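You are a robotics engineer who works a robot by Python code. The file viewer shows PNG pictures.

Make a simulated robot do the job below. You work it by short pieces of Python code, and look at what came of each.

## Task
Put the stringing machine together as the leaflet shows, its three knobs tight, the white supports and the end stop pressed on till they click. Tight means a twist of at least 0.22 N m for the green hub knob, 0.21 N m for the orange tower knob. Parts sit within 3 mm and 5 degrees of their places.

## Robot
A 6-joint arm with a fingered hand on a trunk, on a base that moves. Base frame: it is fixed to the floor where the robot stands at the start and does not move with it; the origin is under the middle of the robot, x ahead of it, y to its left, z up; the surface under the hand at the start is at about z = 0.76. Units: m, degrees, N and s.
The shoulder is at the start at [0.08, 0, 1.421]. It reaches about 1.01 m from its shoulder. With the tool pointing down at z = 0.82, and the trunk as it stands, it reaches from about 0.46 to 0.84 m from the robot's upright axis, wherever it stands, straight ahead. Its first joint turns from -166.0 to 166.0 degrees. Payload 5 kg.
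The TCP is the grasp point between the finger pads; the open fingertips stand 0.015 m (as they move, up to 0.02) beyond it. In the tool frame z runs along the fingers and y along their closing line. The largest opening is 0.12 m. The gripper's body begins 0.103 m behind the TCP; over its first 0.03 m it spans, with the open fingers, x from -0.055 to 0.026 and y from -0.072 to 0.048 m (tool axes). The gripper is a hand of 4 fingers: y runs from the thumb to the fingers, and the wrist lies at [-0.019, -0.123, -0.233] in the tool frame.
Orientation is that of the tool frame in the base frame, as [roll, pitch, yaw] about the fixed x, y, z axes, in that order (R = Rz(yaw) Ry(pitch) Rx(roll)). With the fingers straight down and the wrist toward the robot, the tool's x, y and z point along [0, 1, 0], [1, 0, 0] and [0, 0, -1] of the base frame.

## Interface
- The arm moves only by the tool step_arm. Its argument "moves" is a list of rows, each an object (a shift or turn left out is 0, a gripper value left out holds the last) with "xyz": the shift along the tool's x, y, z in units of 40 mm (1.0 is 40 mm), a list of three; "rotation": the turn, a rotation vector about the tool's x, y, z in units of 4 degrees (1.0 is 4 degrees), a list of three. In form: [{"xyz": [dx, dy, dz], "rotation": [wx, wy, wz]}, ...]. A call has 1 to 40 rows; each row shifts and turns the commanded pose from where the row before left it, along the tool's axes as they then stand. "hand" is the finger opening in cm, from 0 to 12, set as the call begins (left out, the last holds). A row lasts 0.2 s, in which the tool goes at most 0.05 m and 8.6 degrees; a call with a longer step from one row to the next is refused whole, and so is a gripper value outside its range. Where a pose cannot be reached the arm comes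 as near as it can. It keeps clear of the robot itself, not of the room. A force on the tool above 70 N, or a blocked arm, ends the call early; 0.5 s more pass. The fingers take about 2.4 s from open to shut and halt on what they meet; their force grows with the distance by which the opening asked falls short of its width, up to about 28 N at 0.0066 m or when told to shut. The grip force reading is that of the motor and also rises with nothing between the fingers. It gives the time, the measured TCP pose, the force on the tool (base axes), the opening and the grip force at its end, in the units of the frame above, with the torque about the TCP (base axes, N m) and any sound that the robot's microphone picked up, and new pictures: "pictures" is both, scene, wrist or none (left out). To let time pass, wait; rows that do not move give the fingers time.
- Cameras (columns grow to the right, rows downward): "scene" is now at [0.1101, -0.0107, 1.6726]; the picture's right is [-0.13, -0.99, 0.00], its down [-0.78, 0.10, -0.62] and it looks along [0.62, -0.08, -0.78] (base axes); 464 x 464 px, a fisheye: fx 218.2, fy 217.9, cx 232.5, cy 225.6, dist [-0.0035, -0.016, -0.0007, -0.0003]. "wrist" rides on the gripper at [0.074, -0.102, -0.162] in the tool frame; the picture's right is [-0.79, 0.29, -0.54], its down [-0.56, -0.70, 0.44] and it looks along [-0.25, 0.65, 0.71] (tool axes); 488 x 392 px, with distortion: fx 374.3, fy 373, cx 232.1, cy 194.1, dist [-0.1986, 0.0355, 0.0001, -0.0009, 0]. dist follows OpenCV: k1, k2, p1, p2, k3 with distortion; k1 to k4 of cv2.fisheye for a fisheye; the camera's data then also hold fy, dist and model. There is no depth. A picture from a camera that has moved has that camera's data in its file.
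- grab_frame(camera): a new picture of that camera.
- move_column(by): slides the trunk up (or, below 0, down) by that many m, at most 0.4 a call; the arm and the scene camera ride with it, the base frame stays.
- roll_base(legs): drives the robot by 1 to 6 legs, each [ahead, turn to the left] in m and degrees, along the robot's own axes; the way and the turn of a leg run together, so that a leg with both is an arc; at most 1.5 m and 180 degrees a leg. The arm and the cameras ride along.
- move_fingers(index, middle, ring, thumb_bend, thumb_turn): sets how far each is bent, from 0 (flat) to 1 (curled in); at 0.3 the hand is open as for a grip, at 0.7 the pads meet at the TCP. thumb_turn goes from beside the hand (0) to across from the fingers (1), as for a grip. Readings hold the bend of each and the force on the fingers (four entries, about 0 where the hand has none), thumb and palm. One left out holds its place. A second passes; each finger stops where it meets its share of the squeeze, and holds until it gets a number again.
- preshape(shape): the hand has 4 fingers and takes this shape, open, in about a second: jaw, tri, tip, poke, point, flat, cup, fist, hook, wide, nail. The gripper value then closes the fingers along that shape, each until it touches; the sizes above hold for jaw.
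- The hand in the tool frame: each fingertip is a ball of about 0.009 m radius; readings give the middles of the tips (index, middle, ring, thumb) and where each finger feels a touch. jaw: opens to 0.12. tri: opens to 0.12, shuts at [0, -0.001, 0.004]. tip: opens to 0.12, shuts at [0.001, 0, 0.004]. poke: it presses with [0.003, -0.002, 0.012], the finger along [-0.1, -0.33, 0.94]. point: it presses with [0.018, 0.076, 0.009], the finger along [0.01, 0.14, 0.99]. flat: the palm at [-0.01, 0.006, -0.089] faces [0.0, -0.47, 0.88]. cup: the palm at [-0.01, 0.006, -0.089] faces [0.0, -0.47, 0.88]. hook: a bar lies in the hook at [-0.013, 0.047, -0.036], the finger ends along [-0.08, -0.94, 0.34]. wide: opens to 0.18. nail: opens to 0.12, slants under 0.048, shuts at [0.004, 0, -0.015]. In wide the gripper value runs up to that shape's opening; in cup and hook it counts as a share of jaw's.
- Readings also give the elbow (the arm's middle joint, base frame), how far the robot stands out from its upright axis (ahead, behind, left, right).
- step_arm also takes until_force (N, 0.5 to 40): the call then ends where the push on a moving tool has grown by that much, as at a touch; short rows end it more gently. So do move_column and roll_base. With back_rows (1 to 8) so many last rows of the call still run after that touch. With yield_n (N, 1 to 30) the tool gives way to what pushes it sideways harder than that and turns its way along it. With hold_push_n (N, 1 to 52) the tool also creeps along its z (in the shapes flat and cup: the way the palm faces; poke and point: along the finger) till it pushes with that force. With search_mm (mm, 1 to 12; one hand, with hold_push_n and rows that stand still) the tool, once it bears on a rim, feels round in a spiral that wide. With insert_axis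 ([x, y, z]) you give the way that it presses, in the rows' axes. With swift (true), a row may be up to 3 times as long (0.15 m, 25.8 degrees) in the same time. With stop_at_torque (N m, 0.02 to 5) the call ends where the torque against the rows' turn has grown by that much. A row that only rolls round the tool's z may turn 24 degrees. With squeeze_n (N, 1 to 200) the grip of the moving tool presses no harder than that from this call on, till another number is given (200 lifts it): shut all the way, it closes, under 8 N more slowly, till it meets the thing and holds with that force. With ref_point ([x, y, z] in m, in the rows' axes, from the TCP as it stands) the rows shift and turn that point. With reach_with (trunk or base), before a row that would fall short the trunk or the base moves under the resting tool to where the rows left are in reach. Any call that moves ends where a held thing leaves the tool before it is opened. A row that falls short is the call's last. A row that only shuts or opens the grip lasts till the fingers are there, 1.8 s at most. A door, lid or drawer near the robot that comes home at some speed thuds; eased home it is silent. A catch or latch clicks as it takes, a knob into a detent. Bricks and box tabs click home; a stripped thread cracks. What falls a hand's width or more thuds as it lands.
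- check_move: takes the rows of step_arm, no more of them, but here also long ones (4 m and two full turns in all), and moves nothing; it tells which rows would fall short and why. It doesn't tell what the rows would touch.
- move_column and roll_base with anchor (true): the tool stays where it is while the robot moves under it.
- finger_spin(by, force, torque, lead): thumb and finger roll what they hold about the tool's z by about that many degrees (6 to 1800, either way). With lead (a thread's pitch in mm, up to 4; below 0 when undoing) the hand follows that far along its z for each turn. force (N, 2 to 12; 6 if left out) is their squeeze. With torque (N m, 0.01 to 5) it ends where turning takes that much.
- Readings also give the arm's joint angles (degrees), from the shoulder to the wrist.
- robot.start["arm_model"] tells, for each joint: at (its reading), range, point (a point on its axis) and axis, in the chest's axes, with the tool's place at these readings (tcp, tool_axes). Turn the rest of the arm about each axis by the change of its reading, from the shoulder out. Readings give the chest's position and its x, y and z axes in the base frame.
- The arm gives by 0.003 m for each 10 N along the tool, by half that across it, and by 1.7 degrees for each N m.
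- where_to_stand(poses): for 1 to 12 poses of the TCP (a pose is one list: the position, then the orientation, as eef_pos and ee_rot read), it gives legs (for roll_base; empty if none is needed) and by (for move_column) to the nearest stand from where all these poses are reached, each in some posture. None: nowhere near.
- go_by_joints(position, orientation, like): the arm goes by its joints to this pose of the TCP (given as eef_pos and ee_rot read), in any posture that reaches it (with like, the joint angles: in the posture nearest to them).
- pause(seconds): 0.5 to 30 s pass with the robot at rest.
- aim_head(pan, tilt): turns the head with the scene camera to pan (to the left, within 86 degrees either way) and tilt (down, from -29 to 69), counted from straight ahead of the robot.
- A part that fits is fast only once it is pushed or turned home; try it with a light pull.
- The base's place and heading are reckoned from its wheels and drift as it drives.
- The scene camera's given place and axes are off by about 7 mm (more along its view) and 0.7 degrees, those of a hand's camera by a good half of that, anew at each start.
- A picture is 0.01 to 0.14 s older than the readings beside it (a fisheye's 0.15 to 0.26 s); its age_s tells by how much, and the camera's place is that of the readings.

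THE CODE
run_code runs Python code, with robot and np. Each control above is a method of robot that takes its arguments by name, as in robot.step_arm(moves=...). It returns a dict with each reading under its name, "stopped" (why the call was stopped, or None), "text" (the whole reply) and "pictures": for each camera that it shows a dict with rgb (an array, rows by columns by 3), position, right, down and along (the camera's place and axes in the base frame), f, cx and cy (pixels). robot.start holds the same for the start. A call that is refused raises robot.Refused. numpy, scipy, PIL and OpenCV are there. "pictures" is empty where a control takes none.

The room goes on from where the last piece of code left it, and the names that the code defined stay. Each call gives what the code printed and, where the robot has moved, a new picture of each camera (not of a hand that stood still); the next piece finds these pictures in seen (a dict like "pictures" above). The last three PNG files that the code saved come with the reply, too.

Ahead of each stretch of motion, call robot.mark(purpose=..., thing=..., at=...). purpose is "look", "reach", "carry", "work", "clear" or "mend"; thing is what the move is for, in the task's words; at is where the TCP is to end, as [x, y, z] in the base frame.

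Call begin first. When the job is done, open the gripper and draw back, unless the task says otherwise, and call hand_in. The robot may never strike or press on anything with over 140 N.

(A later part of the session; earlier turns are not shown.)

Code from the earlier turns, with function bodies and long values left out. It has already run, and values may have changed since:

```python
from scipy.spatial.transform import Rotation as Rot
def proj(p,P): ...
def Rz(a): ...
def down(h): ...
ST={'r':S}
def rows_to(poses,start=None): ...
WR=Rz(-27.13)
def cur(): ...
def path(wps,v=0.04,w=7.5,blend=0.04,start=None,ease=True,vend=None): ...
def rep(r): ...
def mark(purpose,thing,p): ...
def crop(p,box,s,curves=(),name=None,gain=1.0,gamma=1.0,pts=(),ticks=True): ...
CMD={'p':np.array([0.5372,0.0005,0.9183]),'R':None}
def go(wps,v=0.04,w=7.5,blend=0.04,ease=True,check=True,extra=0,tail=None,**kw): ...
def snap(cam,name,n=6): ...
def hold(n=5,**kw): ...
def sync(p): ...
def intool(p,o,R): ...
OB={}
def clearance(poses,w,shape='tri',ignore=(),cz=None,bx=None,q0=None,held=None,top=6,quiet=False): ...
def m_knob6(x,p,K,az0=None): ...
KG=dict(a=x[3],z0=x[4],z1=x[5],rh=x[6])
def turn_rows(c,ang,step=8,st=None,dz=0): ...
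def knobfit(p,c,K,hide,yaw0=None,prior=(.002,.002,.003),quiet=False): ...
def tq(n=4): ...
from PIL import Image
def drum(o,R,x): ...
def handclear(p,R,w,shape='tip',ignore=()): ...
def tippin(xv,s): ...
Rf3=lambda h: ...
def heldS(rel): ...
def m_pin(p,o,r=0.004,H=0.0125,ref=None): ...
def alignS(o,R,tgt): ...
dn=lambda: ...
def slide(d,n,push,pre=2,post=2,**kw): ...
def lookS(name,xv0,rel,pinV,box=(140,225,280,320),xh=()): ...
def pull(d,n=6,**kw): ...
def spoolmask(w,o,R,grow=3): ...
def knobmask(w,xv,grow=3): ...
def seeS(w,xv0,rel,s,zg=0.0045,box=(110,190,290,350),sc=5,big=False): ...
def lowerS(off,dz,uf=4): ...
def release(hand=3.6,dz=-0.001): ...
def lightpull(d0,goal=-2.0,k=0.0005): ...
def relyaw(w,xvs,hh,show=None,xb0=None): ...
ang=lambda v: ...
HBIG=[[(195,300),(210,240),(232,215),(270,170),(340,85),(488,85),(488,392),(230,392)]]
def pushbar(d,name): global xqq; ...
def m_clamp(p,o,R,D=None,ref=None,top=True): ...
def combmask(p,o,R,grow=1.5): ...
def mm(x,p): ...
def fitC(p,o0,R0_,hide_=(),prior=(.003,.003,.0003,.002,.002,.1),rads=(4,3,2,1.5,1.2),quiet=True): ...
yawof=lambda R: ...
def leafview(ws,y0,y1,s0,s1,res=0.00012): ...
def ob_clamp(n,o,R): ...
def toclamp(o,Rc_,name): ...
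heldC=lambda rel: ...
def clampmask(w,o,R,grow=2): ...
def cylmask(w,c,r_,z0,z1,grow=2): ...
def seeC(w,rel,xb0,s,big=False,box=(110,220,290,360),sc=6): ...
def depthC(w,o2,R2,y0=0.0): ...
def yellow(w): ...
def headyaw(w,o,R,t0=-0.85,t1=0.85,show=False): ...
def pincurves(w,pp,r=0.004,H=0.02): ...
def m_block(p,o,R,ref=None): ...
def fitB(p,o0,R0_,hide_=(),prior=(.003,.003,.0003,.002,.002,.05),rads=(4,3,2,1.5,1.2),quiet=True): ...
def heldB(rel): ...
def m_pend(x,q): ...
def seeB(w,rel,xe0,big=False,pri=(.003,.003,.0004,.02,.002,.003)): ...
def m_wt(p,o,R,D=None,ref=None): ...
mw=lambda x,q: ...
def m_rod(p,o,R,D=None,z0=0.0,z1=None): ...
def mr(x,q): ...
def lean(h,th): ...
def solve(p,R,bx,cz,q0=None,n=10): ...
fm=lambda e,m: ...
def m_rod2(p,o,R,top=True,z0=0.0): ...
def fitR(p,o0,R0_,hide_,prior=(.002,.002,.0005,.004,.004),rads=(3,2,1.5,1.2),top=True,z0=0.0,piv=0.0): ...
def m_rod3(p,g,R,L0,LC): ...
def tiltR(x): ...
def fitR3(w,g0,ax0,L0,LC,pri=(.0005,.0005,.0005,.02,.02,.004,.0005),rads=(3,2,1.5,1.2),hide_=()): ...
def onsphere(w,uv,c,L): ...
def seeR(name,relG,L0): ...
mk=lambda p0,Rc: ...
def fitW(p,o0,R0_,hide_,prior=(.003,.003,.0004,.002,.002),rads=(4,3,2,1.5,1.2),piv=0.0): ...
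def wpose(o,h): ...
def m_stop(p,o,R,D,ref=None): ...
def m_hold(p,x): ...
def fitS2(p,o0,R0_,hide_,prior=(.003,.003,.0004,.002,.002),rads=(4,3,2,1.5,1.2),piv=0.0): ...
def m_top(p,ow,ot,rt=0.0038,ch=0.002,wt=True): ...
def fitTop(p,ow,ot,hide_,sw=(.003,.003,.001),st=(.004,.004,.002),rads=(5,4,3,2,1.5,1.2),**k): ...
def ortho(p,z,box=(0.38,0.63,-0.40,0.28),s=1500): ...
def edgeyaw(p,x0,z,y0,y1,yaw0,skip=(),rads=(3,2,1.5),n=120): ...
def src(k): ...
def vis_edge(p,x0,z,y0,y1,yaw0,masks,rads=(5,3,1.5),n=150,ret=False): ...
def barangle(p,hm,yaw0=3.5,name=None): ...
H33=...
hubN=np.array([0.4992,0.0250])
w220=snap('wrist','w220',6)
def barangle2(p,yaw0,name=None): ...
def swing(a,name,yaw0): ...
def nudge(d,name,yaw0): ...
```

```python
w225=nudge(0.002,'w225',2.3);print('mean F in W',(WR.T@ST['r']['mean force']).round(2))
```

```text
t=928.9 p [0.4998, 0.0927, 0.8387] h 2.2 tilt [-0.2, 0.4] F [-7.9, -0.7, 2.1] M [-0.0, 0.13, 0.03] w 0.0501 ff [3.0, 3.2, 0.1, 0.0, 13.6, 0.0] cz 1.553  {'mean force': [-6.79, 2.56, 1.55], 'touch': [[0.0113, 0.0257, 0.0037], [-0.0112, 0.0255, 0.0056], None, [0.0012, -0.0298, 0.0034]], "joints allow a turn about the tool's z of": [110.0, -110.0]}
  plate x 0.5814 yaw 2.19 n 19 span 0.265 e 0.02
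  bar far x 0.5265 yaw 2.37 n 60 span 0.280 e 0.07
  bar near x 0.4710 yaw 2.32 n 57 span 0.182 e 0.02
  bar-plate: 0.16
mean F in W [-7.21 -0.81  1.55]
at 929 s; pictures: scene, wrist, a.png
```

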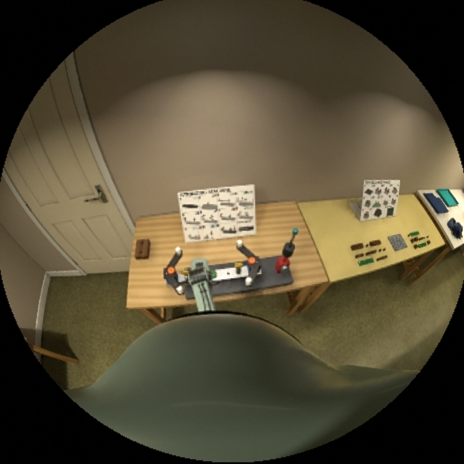

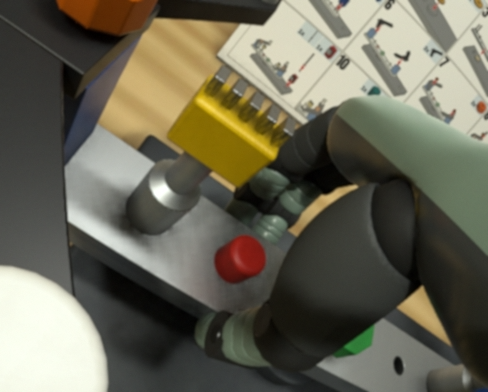

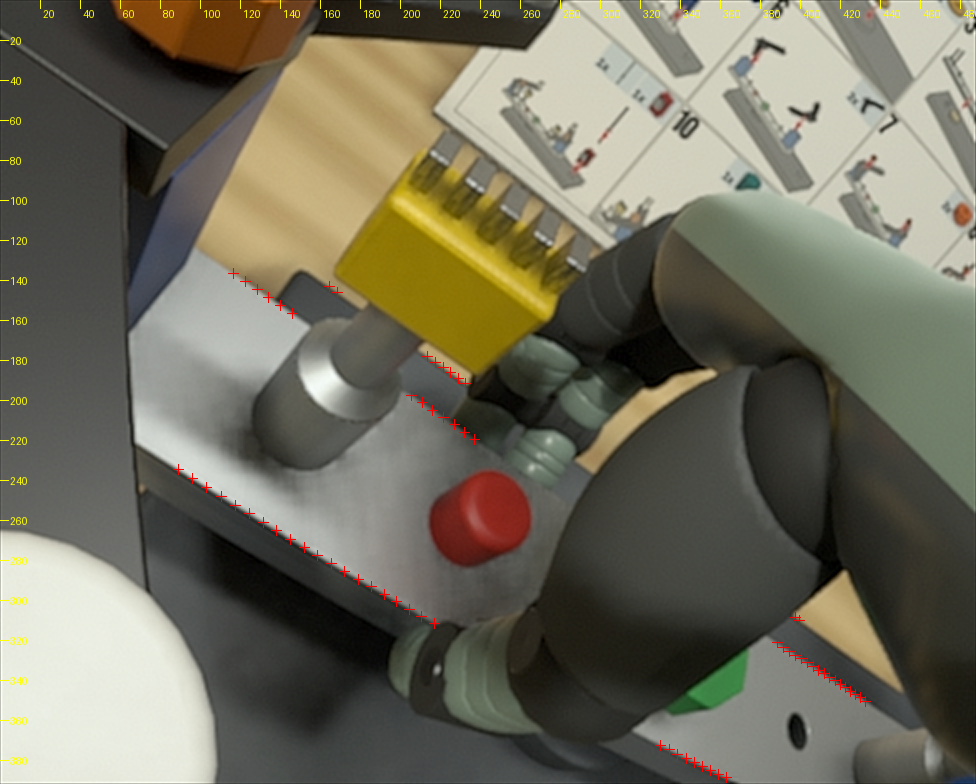

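```python
r=rep(robot.pause(seconds=2));print('mean F in W',(WR.T@r['mean force']).round(2))
w226=snap('wrist','w226',6);barangle2(w226,2.3)
s226=snap('scene','s226',10)
c=proj(s226,[0.5,0.02,0.88]);crop(s226,(c[0]-60,c[1]-40,c[0]+60,c[1]+30),9,name='b.png',gamma=0.8,ticks=False)
ims=[crop(w,(190,205,290,305),5,gamma=.7) for w in(w220,w226)]+[crop(w,(290,290,390,390),5,gamma=.6) for w in(w220,w226)]
M=Image.new('RGB',(1000,1000))
for i,im in enumerate(ims):M.paste(im,(500*(i%2),500*(i//2)))
M.save('a.png')
```

```text
t=930.9 p [0.4999, 0.0926, 0.8387] h 2.2 tilt [-0.2, 0.4] F [-8.2, -0.8, 1.9] M [-0.01, 0.1, 0.0] w 0.0501 ff [3.0, 3.4, 0.0, 0.0, 13.5, 0.1] cz 1.553  {'mean force': [-6.36, 2.91, 1.64], 'touch': [[0.0109, 0.0265, 0.0039], [-0.0116, 0.0261, 0.005], None, [0.0015, -0.0297, 0.0029]]}
mean F in W [-6.99 -0.3   1.64]
  plate x 0.5814 yaw 2.19 n 19 span 0.265 e 0.02
  bar far x 0.5265 yaw 2.28 n 60 span 0.280 e 0.06
  bar near x 0.4710 yaw 2.23 n 58 span 0.184 e 0.02
  bar-plate: 0.06
at 931 s; pictures: scene, wrist, b.png, a.png
```

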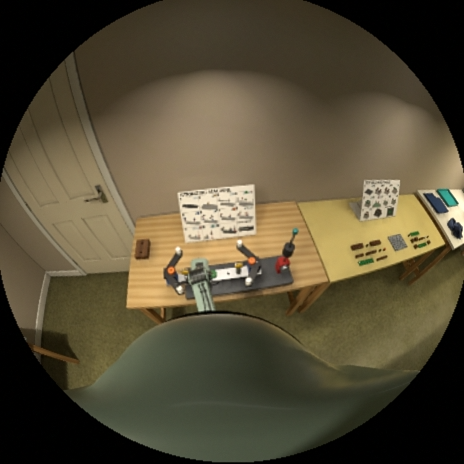

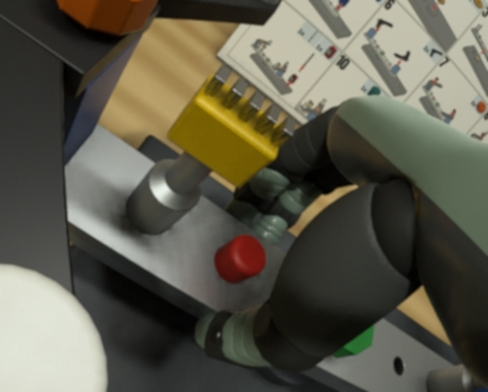

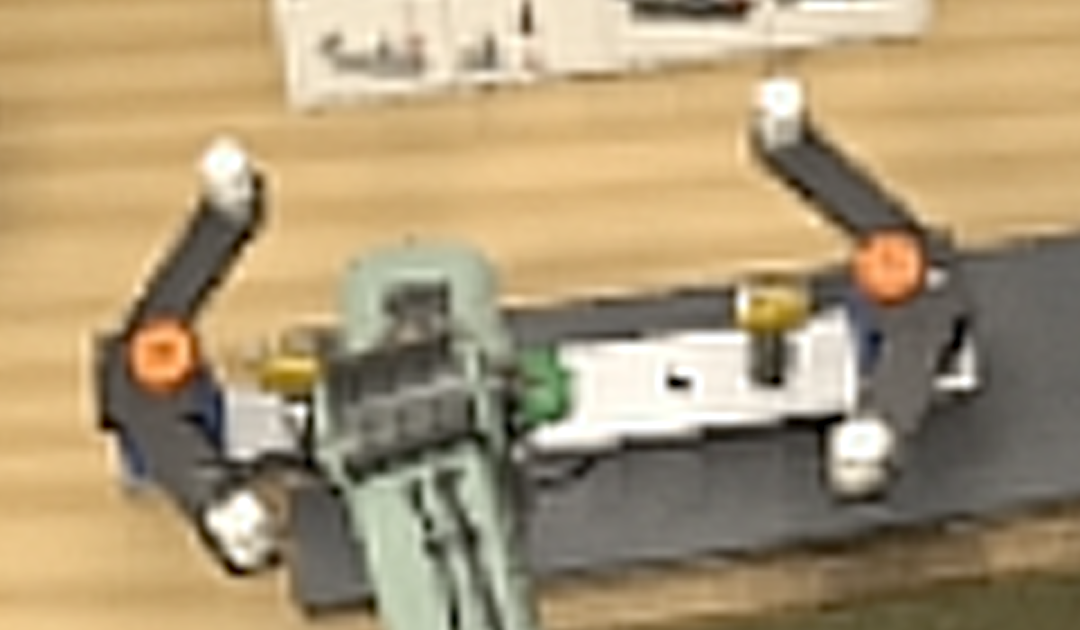

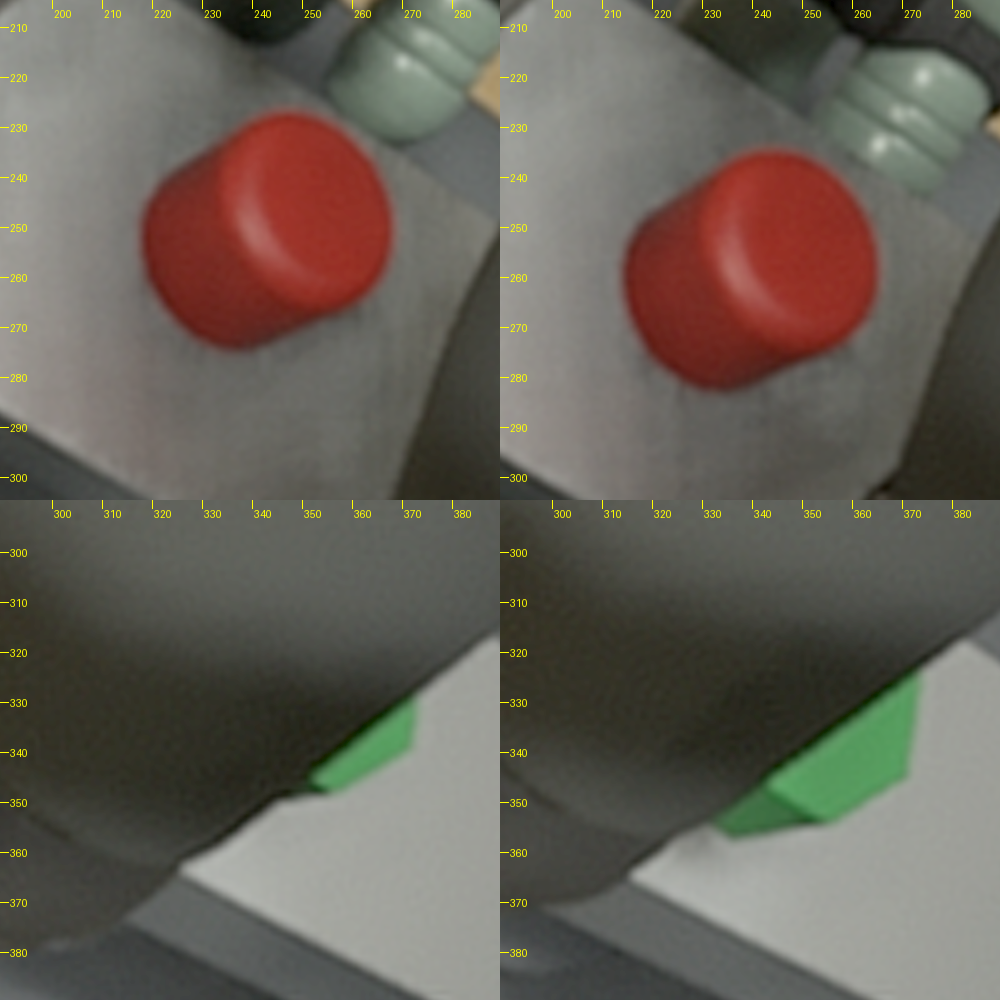

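```python
w227=nudge(-0.0035,'w227',2.6);print('mean F in W',(WR.T@ST['r']['mean force']).round(2))
```

```text
t=932.7 p [0.4982, 0.0931, 0.8401] h 2.3 tilt [-0.3, 0.3] F [-2.1, 0.0, 0.1] M [-0.05, 0.04, 0.03] w 0.0502 ff [4.6, 4.9, 0.0, 0.1, 12.2, 0.0] cz 1.5524  {'mean force': [-2.77, 1.62, 0.15], 'touch': [[0.0119, 0.0267, 0.0036], [-0.012, 0.0271, 0.0053], None, [-0.0003, -0.0295, 0.003]], "joints allow a turn about the tool's z of": [120.0, -120.0]}
  plate x 0.5831 yaw 2.17 n 18 span 0.265 e 0.03
  bar far x 0.5282 yaw 2.53 n 56 span 0.280 e 0.05
  bar near x 0.4722 yaw 2.45 n 60 span 0.190 e 0.02
  bar-plate: 0.32
mean F in W [-3.2   0.18  0.15]
at 933 s; pictures: scene, wrist, a.png
```

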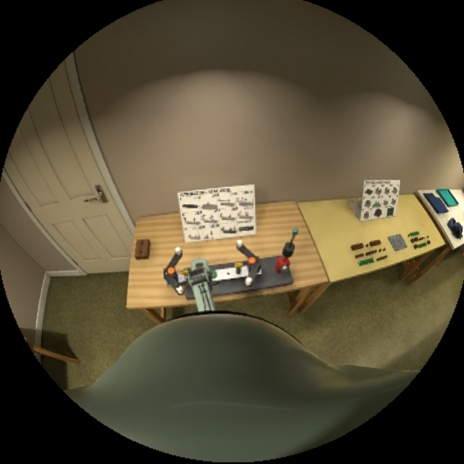

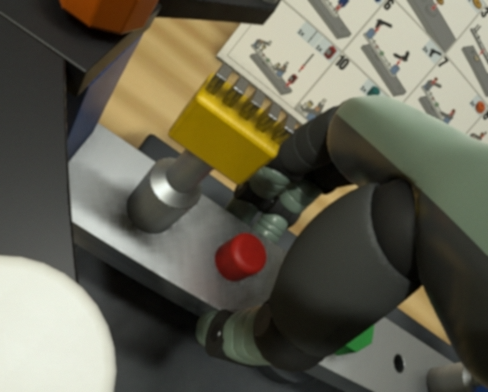

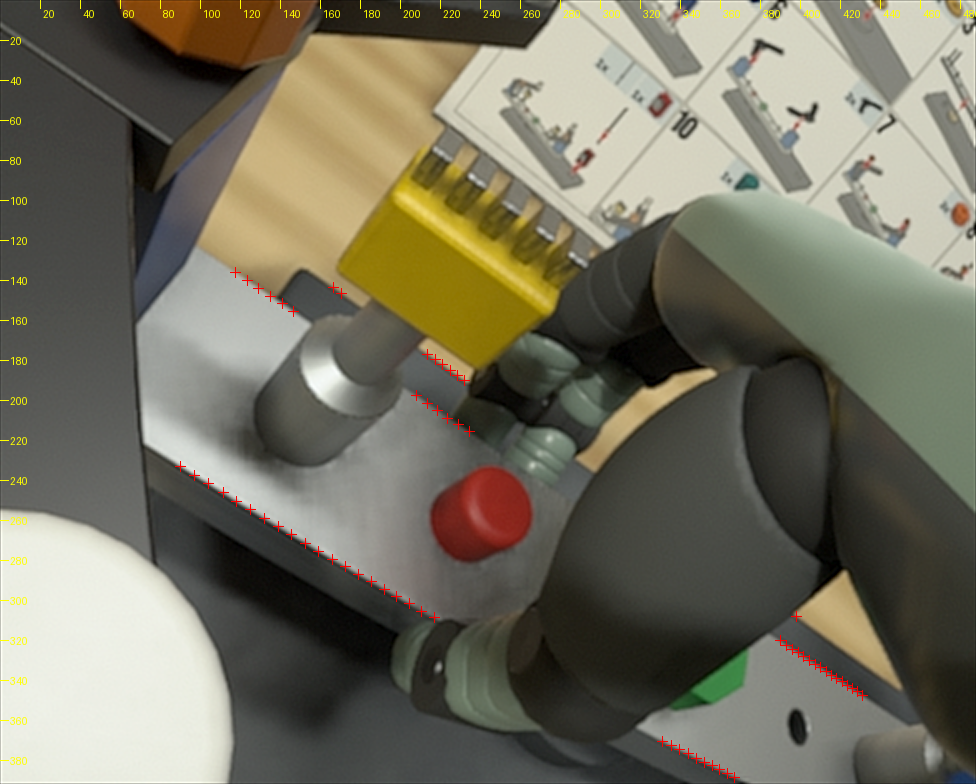

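```python
def nudge(d,name,yaw0,still=2):
    R=CMD['R'];u=np.array([np.cos(np.radians(3)),np.sin(np.radians(3)),0]);n=max(2,int(np.ceil(abs(d)/0.001)))
    r=rep(robot.step_arm(moves=[{'xyz':(R.T@(u*d)/n/0.04).tolist()}]*n+[{'xyz':[0,0,0]}]*still,until_force=10));CMD['p']=CMD['p']+u*d
    w=snap('wrist',name,6);barangle2(w,yaw0,'a.png');print('mean F in W',(WR.T@ST['r']['mean force']).round(2));return w
w228=nudge(0.006,'w228',1.9,4)
```

```text
t=934.9 p [0.5014, 0.0925, 0.8389] h 2.3 tilt [-0.2, 0.4] F [-8.2, -0.4, 1.4] M [-0.03, 0.03, -0.05] w 0.0493 ff [2.0, 2.4, 0.0, 0.0, 13.4, 0.0] cz 1.5522  {'mean force': [-7.86, 3.46, 1.91], 'touch': [[0.012, 0.0246, 0.0051], [-0.0122, 0.0252, 0.0048], None, [0.0006, -0.0313, 0.0029]], "joints allow a turn about the tool's z of": [110.0, -110.0]}
  plate x 0.5819 yaw 2.34 n 19 span 0.265 e 0.04
  bar far x 0.5270 yaw 1.78 n 64 span 0.280 e 0.05
  bar near x 0.4715 yaw 1.72 n 55 span 0.177 e 0.02
  bar-plate: -0.59
mean F in W [-8.57 -0.5   1.91]
at 935 s; pictures: scene, wrist, a.png
```

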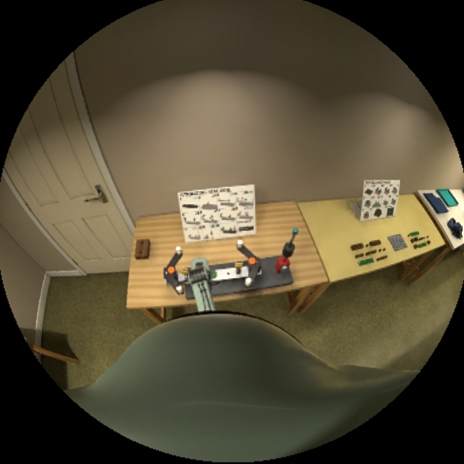

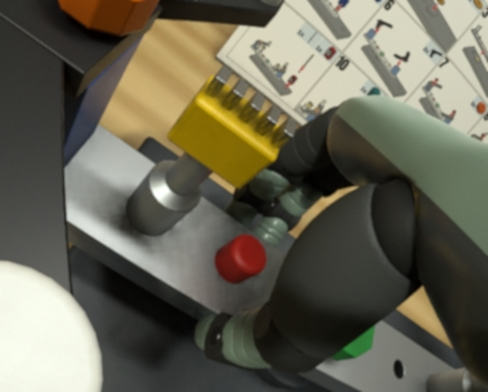

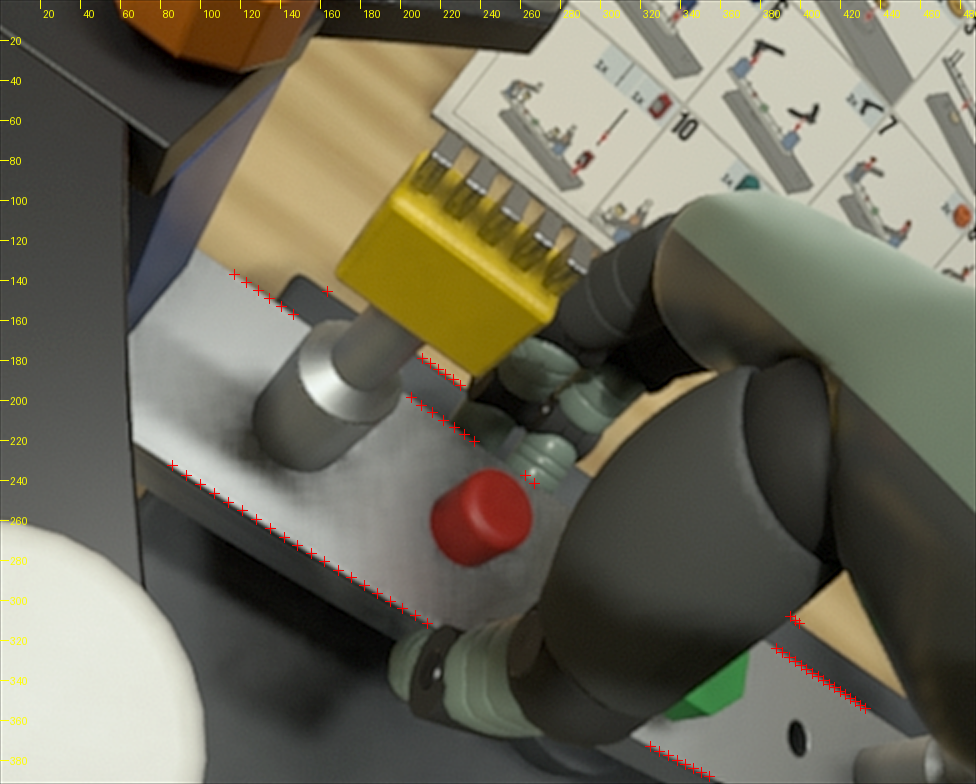

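```python
w229=nudge(-0.0072,'w229',2.2,3)
```

```text
t=937.3 p [0.4987, 0.0933, 0.8395] h 2.3 tilt [-0.1, 0.1] F [0.2, 2.3, 0.3] M [0.02, -0.06, 0.03] w 0.0509 ff [5.0, 5.1, 0.0, 0.0, 10.0, 0.0] cz 1.5535  {'mean force': [-0.53, 0.68, 1.68], 'touch': [[0.0102, 0.0265, 0.0057], [-0.0113, 0.0267, 0.0059], None, [-0.0003, -0.0287, 0.0028]], "joints allow a turn about the tool's z of": [120.0, -120.0]}
  plate x 0.5826 yaw 2.09 n 17 span 0.265 e 0.04
  bar far x 0.5279 yaw 2.31 n 56 span 0.280 e 0.06
  bar near x 0.4720 yaw 2.25 n 61 span 0.192 e 0.02
  bar-plate: 0.19
mean F in W [-0.78  0.36  1.68]
at 937 s; pictures: scene, wrist, a.png
```

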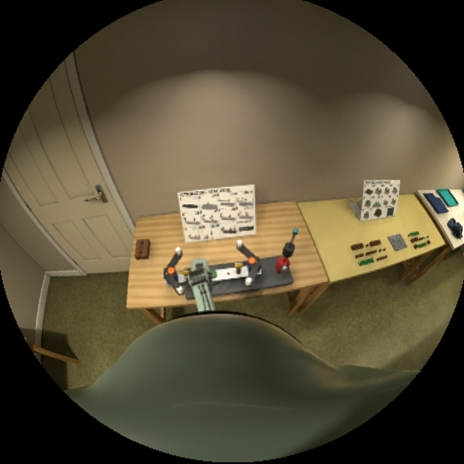

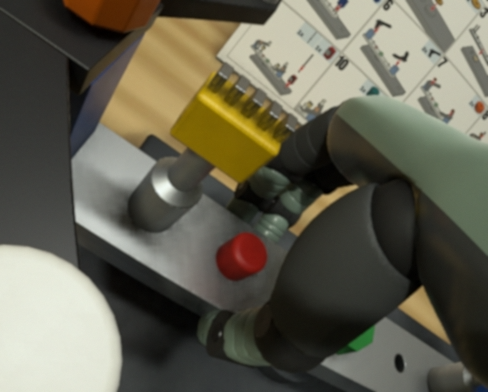

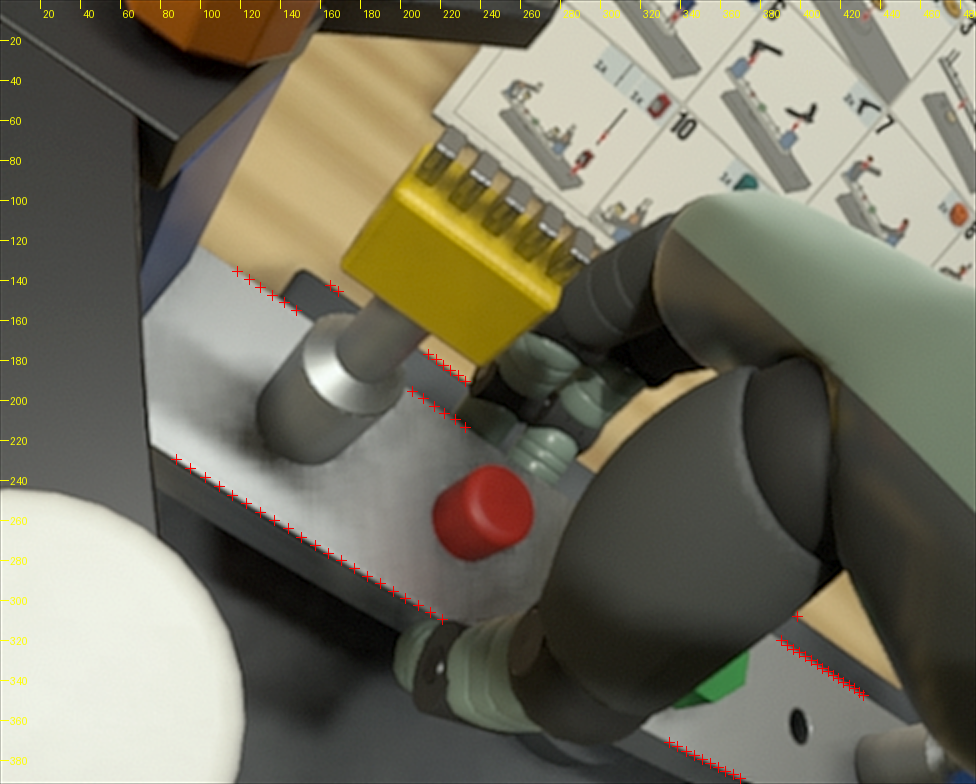

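```python
CMD['p'],CMD['R']=cur()
Rk=down(-4.0);pk=np.array([0.5003,0.0262,0.8615])
mark('mend','the green hub knob',pk)
r=hold(3,hand=7.0)
r=go([(CMD['p']+[0,-0.01,0.022],CMD['R']),(pk,Rk)],v=0.015,w=4,blend=0.012)
w230=snap('wrist','w230',8);sync(w230)
H70=[[(185,345),(192,322),(262,300),(278,262),(255,240),(224,215),(226,195),(270,130),(340,95),(488,95),(488,392),(205,392)]]
xk3=knobfit(w230,[0.4995,0.0263,0.8435],KG,H70,prior=(.002,.002,.0005))
barangle(w230,H70,yaw0=2.4)
print('knob in tool',(intool(w230,xk3[:3],np.eye(3))[0]*1e3).round(1))
crop(w230,(130,180,320,360),5,curves=m_knob6(xk3,w230,KG),name='a.png',gamma=.8)
```

```text
t=939.1 p [0.4979, 0.0935, 0.839] h 2.3 tilt [-0.2, 0.2] F [0.5, -0.4, 0.0] M [-0.03, -0.0, 0.01] w 0.069 ff [0.0, 0.0, 0.0, 0.1, 0.1, 0.1] cz 1.5535  {'mean force': [0.43, 0.54, 0.19], "joints allow a turn about the tool's z of": [120.0, -120.0]}
t=941.0 p [0.4982, 0.0251, 0.8601] h -4.2 tilt [0.0, 0.2] F [-0.2, -0.0, 0.3] M [-0.0, -0.01, 0.0] w 0.069 ff [0.0, 0.0, 0.0, 0.0, 0.0, 0.0] cz 1.5535  {"joints allow a turn about the tool's z of": [140.0, -130.0]}
   read-cmd mm [-2.1, -1.1, -1.4] deg [0.01, 0.2, -0.23]
knob [0.4988 0.026  0.8439] [ 0.  -0.3 44.1] score 57
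  plate x 0.5822 yaw 2.26 n 74 span 0.130 e 0.04
  bar far x 0.5271 yaw 2.42 n 55 span 0.103 e 0.06
  bar near x 0.4715 yaw 2.60 n 60 span 0.113 e 0.02
  bar-plate: 0.25
knob in tool [ 0.3  0.  16.2]
at 941 s; pictures: scene, wrist, a.png
```

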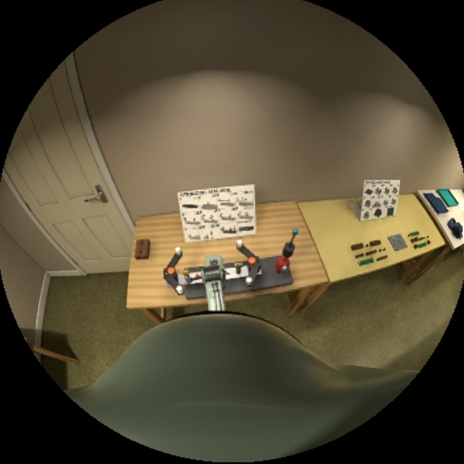

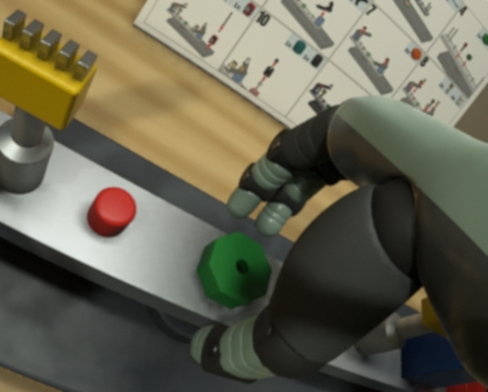

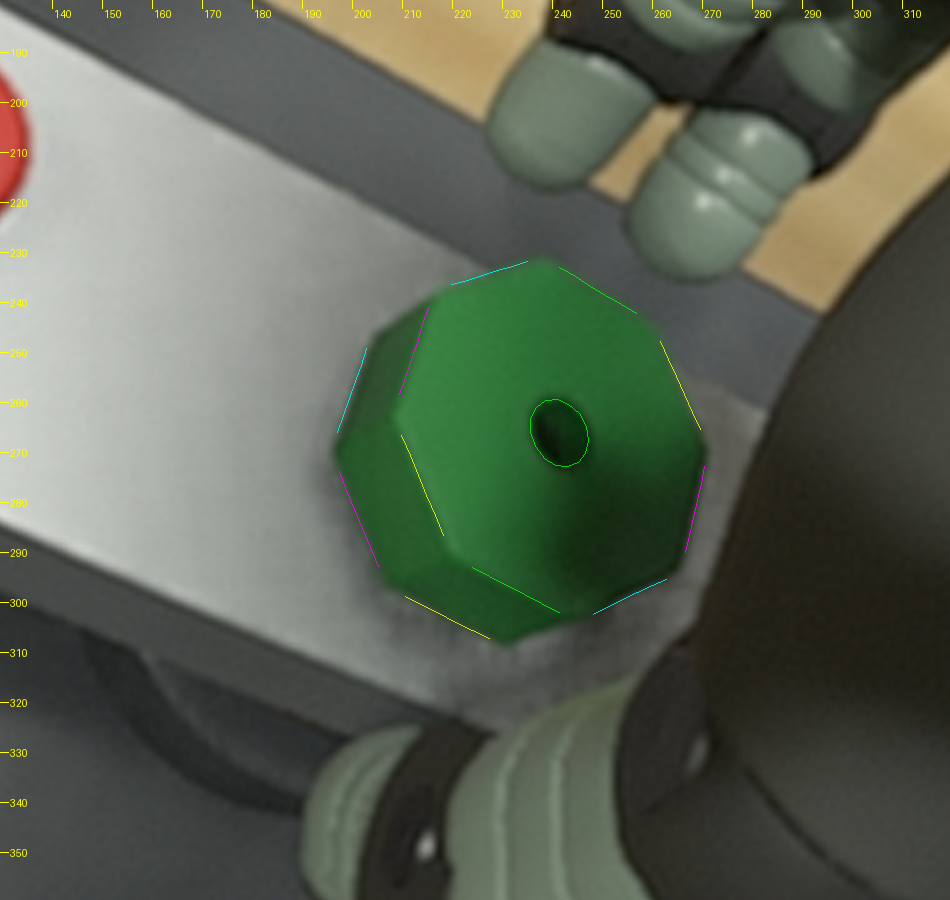

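```python
pk=CMD['p']+CMD['R']@[0.0003,0.001,0]+[0,0,0.0016];Rk=Rz(3.2)@CMD['R']
q,e,b=clearance([(pk,down(h)) for h in np.linspace(0,-65,8)],0.034,ignore=('green','bar'))
r=go([(pk,Rk)],w=2,ease=False,extra=5,hand=0,squeeze_n=26);print(r['fingertips'])
w231=snap('wrist','w231',6)
axK=CMD['p']+CMD['R']@[0,-0.0015,0]
pa_=turn_rows(axK,-27,3);poses=pa_+turn_rows(axK,-33,1.2,st=pa_[-1])
r=rep(robot.step_arm(moves=rows_to(poses,(CMD['p'],CMD['R'])),stop_at_torque=0.33));CMD['p'],CMD['R']=cur();print(r['fingertips'])
tq(2)
w232=snap('wrist','w232',8)
xk4=knobfit(w232,xk3[:3],KG,H33,prior=(.002,.002,.0005))
barangle(w232,H33,yaw0=2.4)
crop(w232,(130,180,320,360),5,curves=m_knob6(xk4,w232,KG),name='a.png',gamma=.8)
```

```text
ik err 0.0000 elbow x 0.11 q [-17.0, 10.0, 75.0, -37.0, -82.0, 86.0] min margin 33 step 16 | redpin-thumb 27mm@7, clampRh-curled 45mm@4, clampLh-thumb 47mm@7, plate-finger 49mm@0, clampR-curled 50mm@4, supLn-camera 53mm@2
t=942.9 p [0.5006, 0.027, 0.8622] h -1.1 tilt [-0.2, 0.2] F [0.7, 0.2, -0.2] M [-0.04, -0.03, -0.04] w 0.0354 ff [6.4, 5.8, 0.1, 0.0, 11.4, 0.0] cz 1.5535  {'mean force': [0.42, 0.09, 0.29], 'touch': [[0.0083, 0.0173, 0.0035], [-0.0096, 0.0172, 0.004], None, [-0.0011, -0.0215, 0.0041]], "joints allow a turn about the tool's z of": [140.0, -130.0]}
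   read-cmd mm [0.8, 1.2, 0.5] deg [-0.24, 0.05, -0.09]
[[0.011, 0.0231, 0.0041], [-0.0109, 0.0236, 0.0033], [-0.0327, -0.0079, -0.0681], [0.0002, -0.0282, 0.0027]]
t=949.9 p [0.5006, 0.0253, 0.8605] h -41.3 tilt [-0.0, 0.0] F [-2.3, 0.3, -0.4] M [0.04, -0.02, 0.27] w 0.0304 ff [13.7, 10.5, 0.0, 0.0, 23.4, 0.0] cz 1.5535 STOP:stopped in row 23: the torque grew by the amount asked; the commanded pose is now the measured one {'touch': [[0.009, 0.0175, 0.004], [-0.01, 0.0167, 0.0033], None, [0.0002, -0.0225, 0.0031]], "joints allow a turn about the tool's z of": [100.0, -170.0], 'stopped in row 23': 'the torque grew by the amount asked; the commanded pose is now the measured one'}
[[0.0113, 0.022, 0.0045], [-0.0131, 0.0244, 0.004], [-0.0336, -0.0054, -0.0772], [0.0003, -0.0278, 0.0032]]
Mz [0.26, 0.26] mean 0.260
knob [0.4987 0.0268 0.8435] [ 0.2 -0.   7.7] score 25
  plate x 0.5820 yaw 2.34 n 105 span 0.185 e 0.04
  bar far x 0.5270 yaw 2.26 n 50 span 0.094 e 0.02
  bar near x 0.4719 yaw 2.30 n 43 span 0.080 e 0.02
  bar-plate: -0.06
at 951 s; pictures: scene, wrist, a.png
```

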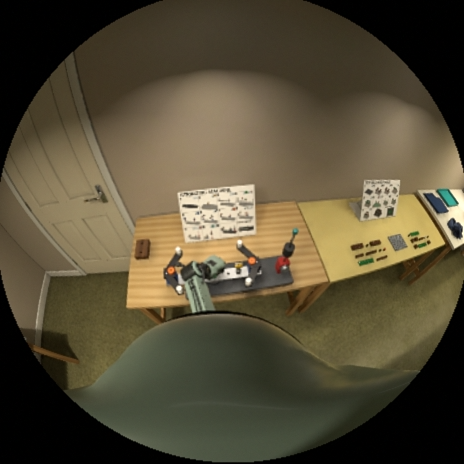

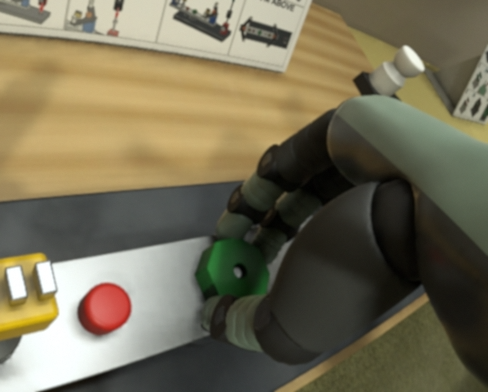

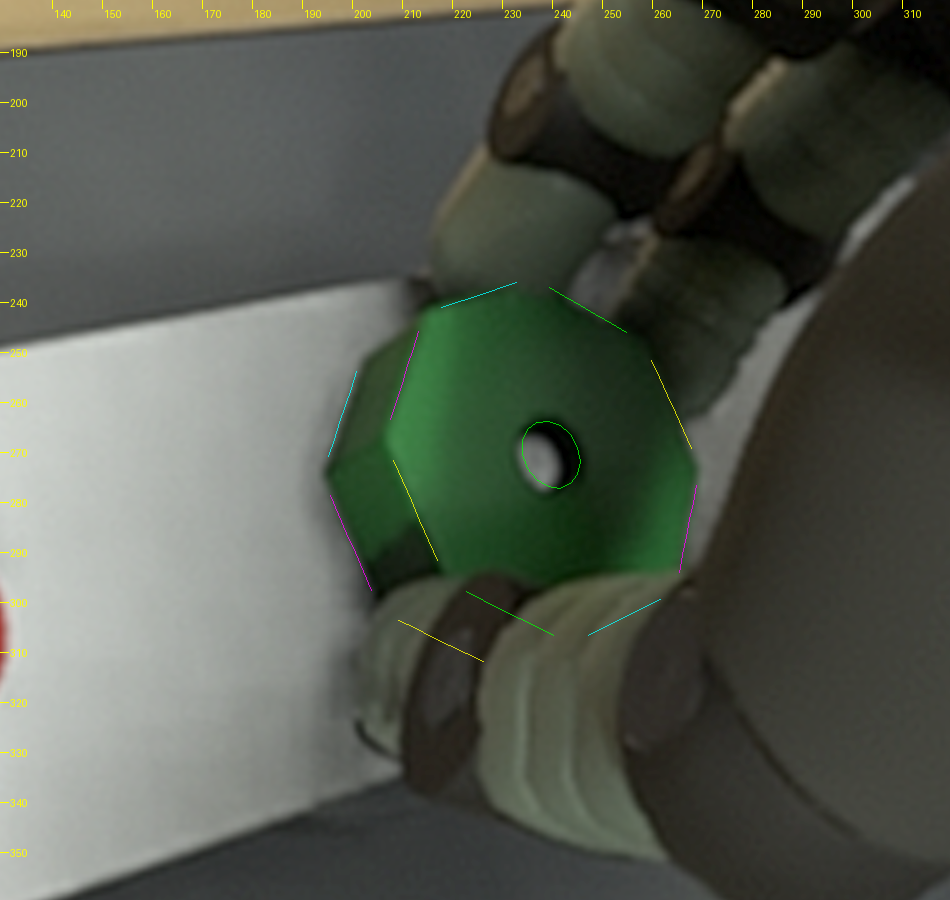

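```python
axK=CMD['p']+CMD['R']@[0,-0.0015,0]
poses=turn_rows(axK,-4.5,0.75)
r=rep(robot.step_arm(moves=rows_to(poses,(CMD['p'],CMD['R']))+[{'xyz':[0,0,0]}],stop_at_torque=0.16));CMD['p'],CMD['R']=cur();print(r['fingertips'])
tq(2)
w233=snap('wrist','w233',8)
xk5=knobfit(w233,xk4[:3],KG,H33,prior=(.002,.002,.0005))
barangle(w233,H33,yaw0=2.3)
```

```text
t=953.2 p [0.5006, 0.0257, 0.8604] h -45.6 tilt [0.0, 0.0] F [0.1, -1.1, 0.5] M [0.0, -0.03, 0.35] w 0.0303 ff [14.9, 10.6, 0.0, 0.1, 21.5, 0.0] cz 1.5535  {'touch': [[0.0088, 0.0171, 0.0043], [-0.0093, 0.0174, 0.0048], None, [-0.0013, -0.0211, 0.003]], "joints allow a turn about the tool's z of": [90.0, -170.0]}
[[0.0113, 0.022, 0.0045], [-0.0131, 0.0244, 0.004], [-0.0336, -0.0054, -0.0772], [-0.0019, -0.028, 0.0033]]
Mz [0.38, 0.36] mean 0.370
knob [0.4988 0.0266 0.8433] [ 0.2  0.3 52.1] score 24
  plate x 0.5823 yaw 2.26 n 112 span 0.197 e 0.04
  bar far x 0.5271 yaw 2.19 n 52 span 0.099 e 0.03
  bar near x 0.4719 yaw 2.24 n 33 span 0.061 e 0.02
  bar-plate: -0.05
at 954 s; pictures: scene, wrist
```

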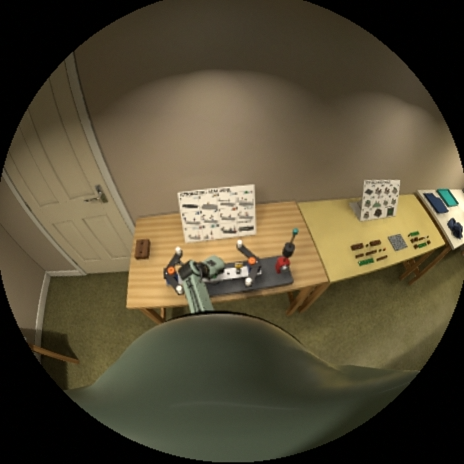

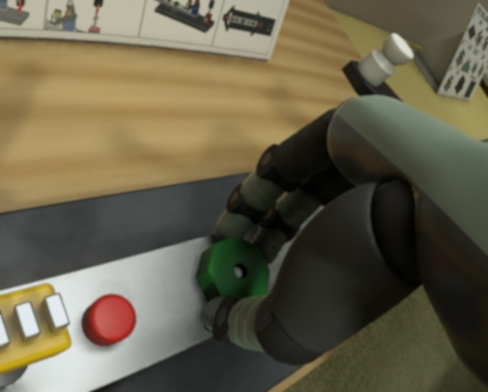

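```python
pe=np.array([0.32,-0.29,1.16]);Re=lean(-38,0)@Rot.from_euler('x',-12,degrees=True).as_matrix()
mark('clear','the green hub knob',pe)
r=hold(3,hand=6.0)
p0,Rc=cur();CMD['p'],CMD['R']=p0,Rc
wps=[(p0+[0,0,0.15],Rc),(np.array([0.42,-0.12,1.12]),down(-40)),(pe,Re)]
ps=path(wps,0.04,7.5,0.05,start=(p0,Rc));q,e,b=clearance(ps,0.06,ignore=('green','bar'))
assert e<1e-3 and min(v[0] for v in b.values())>0.02
r=go(wps,v=0.04,blend=0.05,hand=8)
s234=snap('scene','s234',14);w234=snap('wrist','w234',8)
c=proj(s234,[0.5,-0.05,0.88]);crop(s234,(c[0]-95,c[1]-65,c[0]+95,c[1]+50),6,name='a.png',gamma=0.8,ticks=False)
p=s234;print('plate far',edgeyaw(p,0.584,0.799,-0.30,0.15,2,skip=[(-0.21,-0.06)]),'bar far',edgeyaw(p,0.529,0.843,-0.13,0.14,2.2,skip=[(-0.13,-0.085),(0.0,0.05)]),'bar near',edgeyaw(p,0.472,0.843,-0.13,0.17,2.2))
crop(w234,(0,0,488,392),2,name='b.png',gamma=.8,ticks=False)
```

```text
t=956.2 p [0.5007, 0.0257, 0.8604] h -46.3 tilt [-0.1, 0.1] F [-0.2, -0.8, -0.2] M [-0.03, 0.01, 0.02] w 0.0596 ff [0.0, 0.0, 0.1, 0.0, 0.1, 0.0] cz 1.5535  {'mean force': [-0.1, -0.08, 0.24], "joints allow a turn about the tool's z of": [90.0, -170.0]}
ik err 0.0000 elbow x 0.08 q [50.0, -5.0, 141.0, 9.0, -88.0, -8.0] min margin 5 step 8 | redpin-thumb 32mm@0, clampRh-curled 46mm@0, clampR-curled 53mm@0, clampLh-thumb 55mm@0, plate-finger 65mm@0, clampL-thumb 67mm@0
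t=959.8 p [0.3197, -0.2904, 1.1601] h -37.9 tilt [-7.3, -9.8] F [-1.0, -1.2, -0.2] M [0.03, -0.01, 0.04] w 0.076 ff [0.1, 0.1, 0.1, 0.1, 0.0, 0.1] cz 1.5535  {"joints allow a turn about the tool's z of": [70.0, -60.0]}
   read-cmd mm [-0.3, -0.4, 0.1] deg [0.03, -0.28, 0.17]
plate far (np.float64(0.5831), np.float64(2.09), 78, np.float64(1.05)) bar far (np.float64(0.5291), np.float64(1.63), 79, np.float64(1.07)) bar near (np.float64(0.4698), np.float64(2.54), 120, np.float64(0.88))
at 960 s; pictures: scene, wrist, a.png, b.png
```

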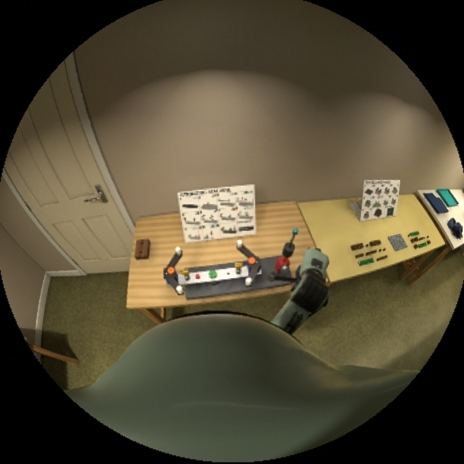

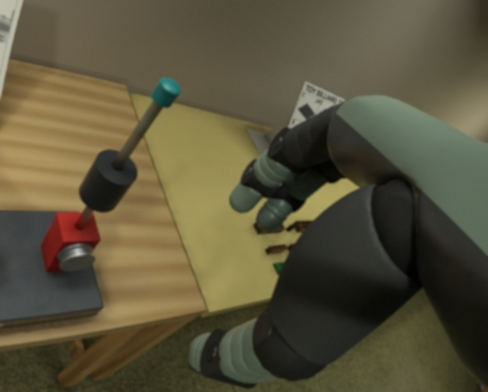

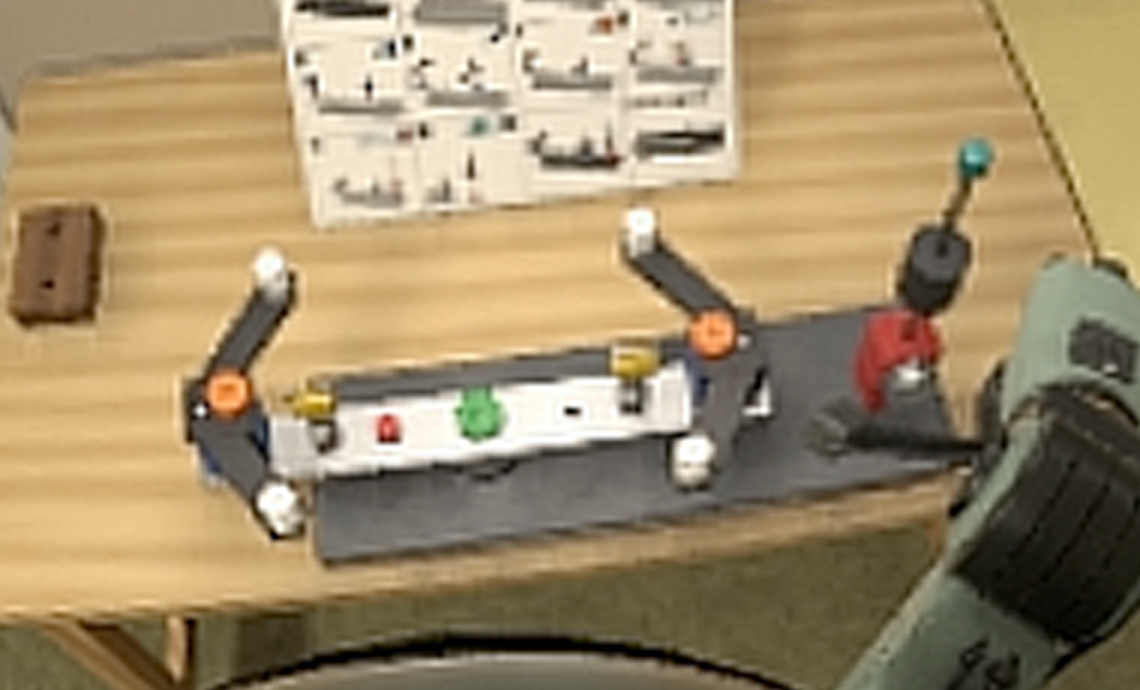

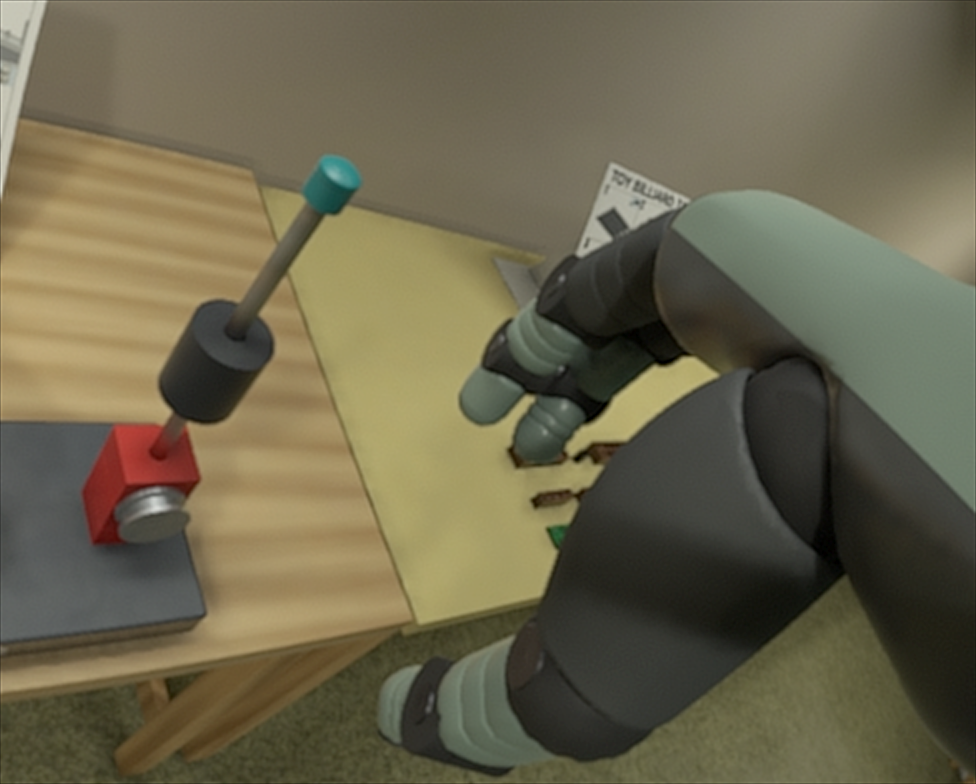

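```python
print(OB['clampLh'][3].round(3))
for p,yaw in((w220,3.7),(w229,2.3),(w230,2.4),(w233,2.2)):
    c=np.array([*(np.array([0.4995,0.0255])+Rz(yaw)[:2,:2]@[0,0.125]),0.843])
    try:
        o,R=fitC(p,c,Rz(yaw-3.6)@OB['clampLh'][3],HBIG)
        print(p['name'],o.round(4),'heading',round(np.degrees(np.arctan2(R[1,0],R[0,0])),1),'axis',R[:,2].round(3))
        if p is w229: crop(p,(110,40,320,250),4.5,curves=m_clamp(p,o,R),name='a.png',gamma=.8)
    except Exception as e: print(p['name'],e)
```

```text
(p, o0, R0_, hide_=(), prior=(0.003, 0.003, 0.0003, 0.002, 0.002, 0.1), rads=(4, 3, 2, 1.5, 1.2), quiet=True)
[[ 0.087  0.996  0.   ]
 [-0.996  0.087 -0.   ]
 [-0.     0.     1.   ]]
w220 [0.491  0.1515 0.8435] heading -86.4 axis [-0.002  0.004  1.   ]
w229 [0.495  0.1517 0.8431] heading -88.5 axis [0.001 0.008 1.   ]
w230 [0.4938 0.1519 0.8432] heading -85.9 axis [ 0.001 -0.007  1.   ]
code259:4: RuntimeWarning: invalid value encountered in arccos
  D=D or CL;ref=ref or (o,R);cl=ref[1].T@(p['position']-ref[0]);a=np.degrees(np.arctan2(cl[1],cl[0]));hh=np.degrees(np.arccos(D['r0']/np.hypot(*cl[:2])))
w233 [0.495  0.1502 0.8435] heading -86.8 axis [ 0.003 -0.002  1.   ]
at 960 s; pictures: a.png
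```

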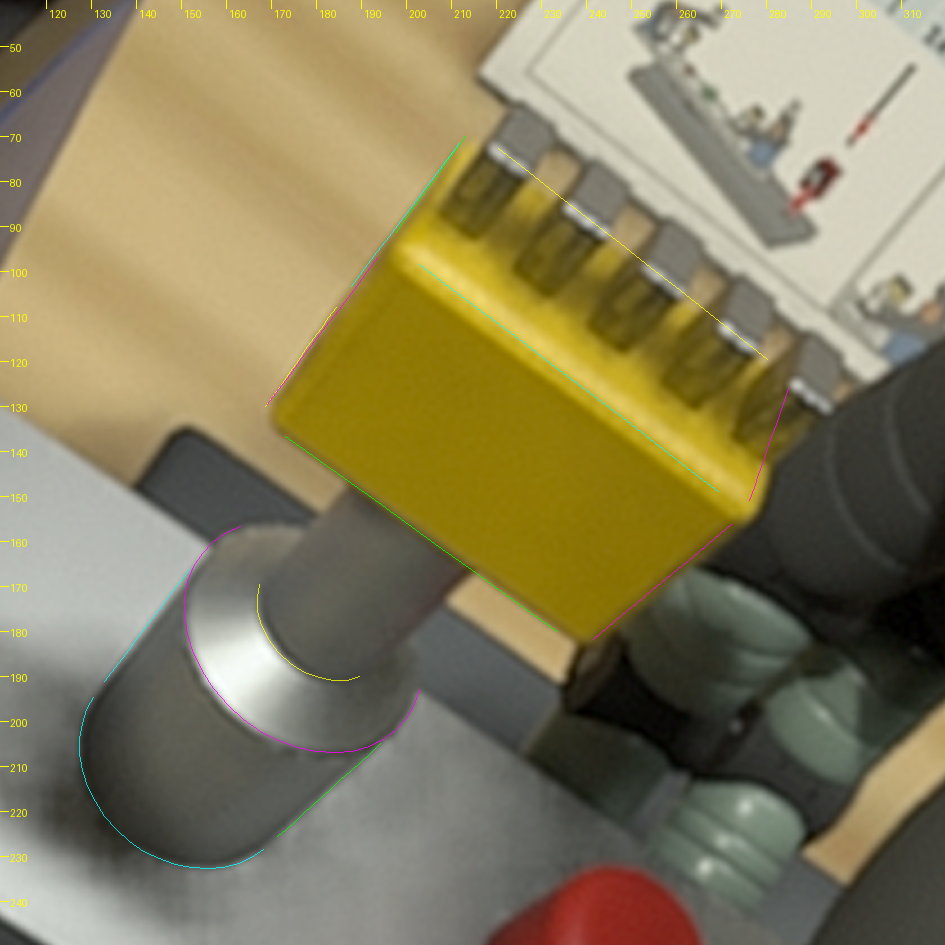

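Request:
hand_in()

```text
Handed in.
```

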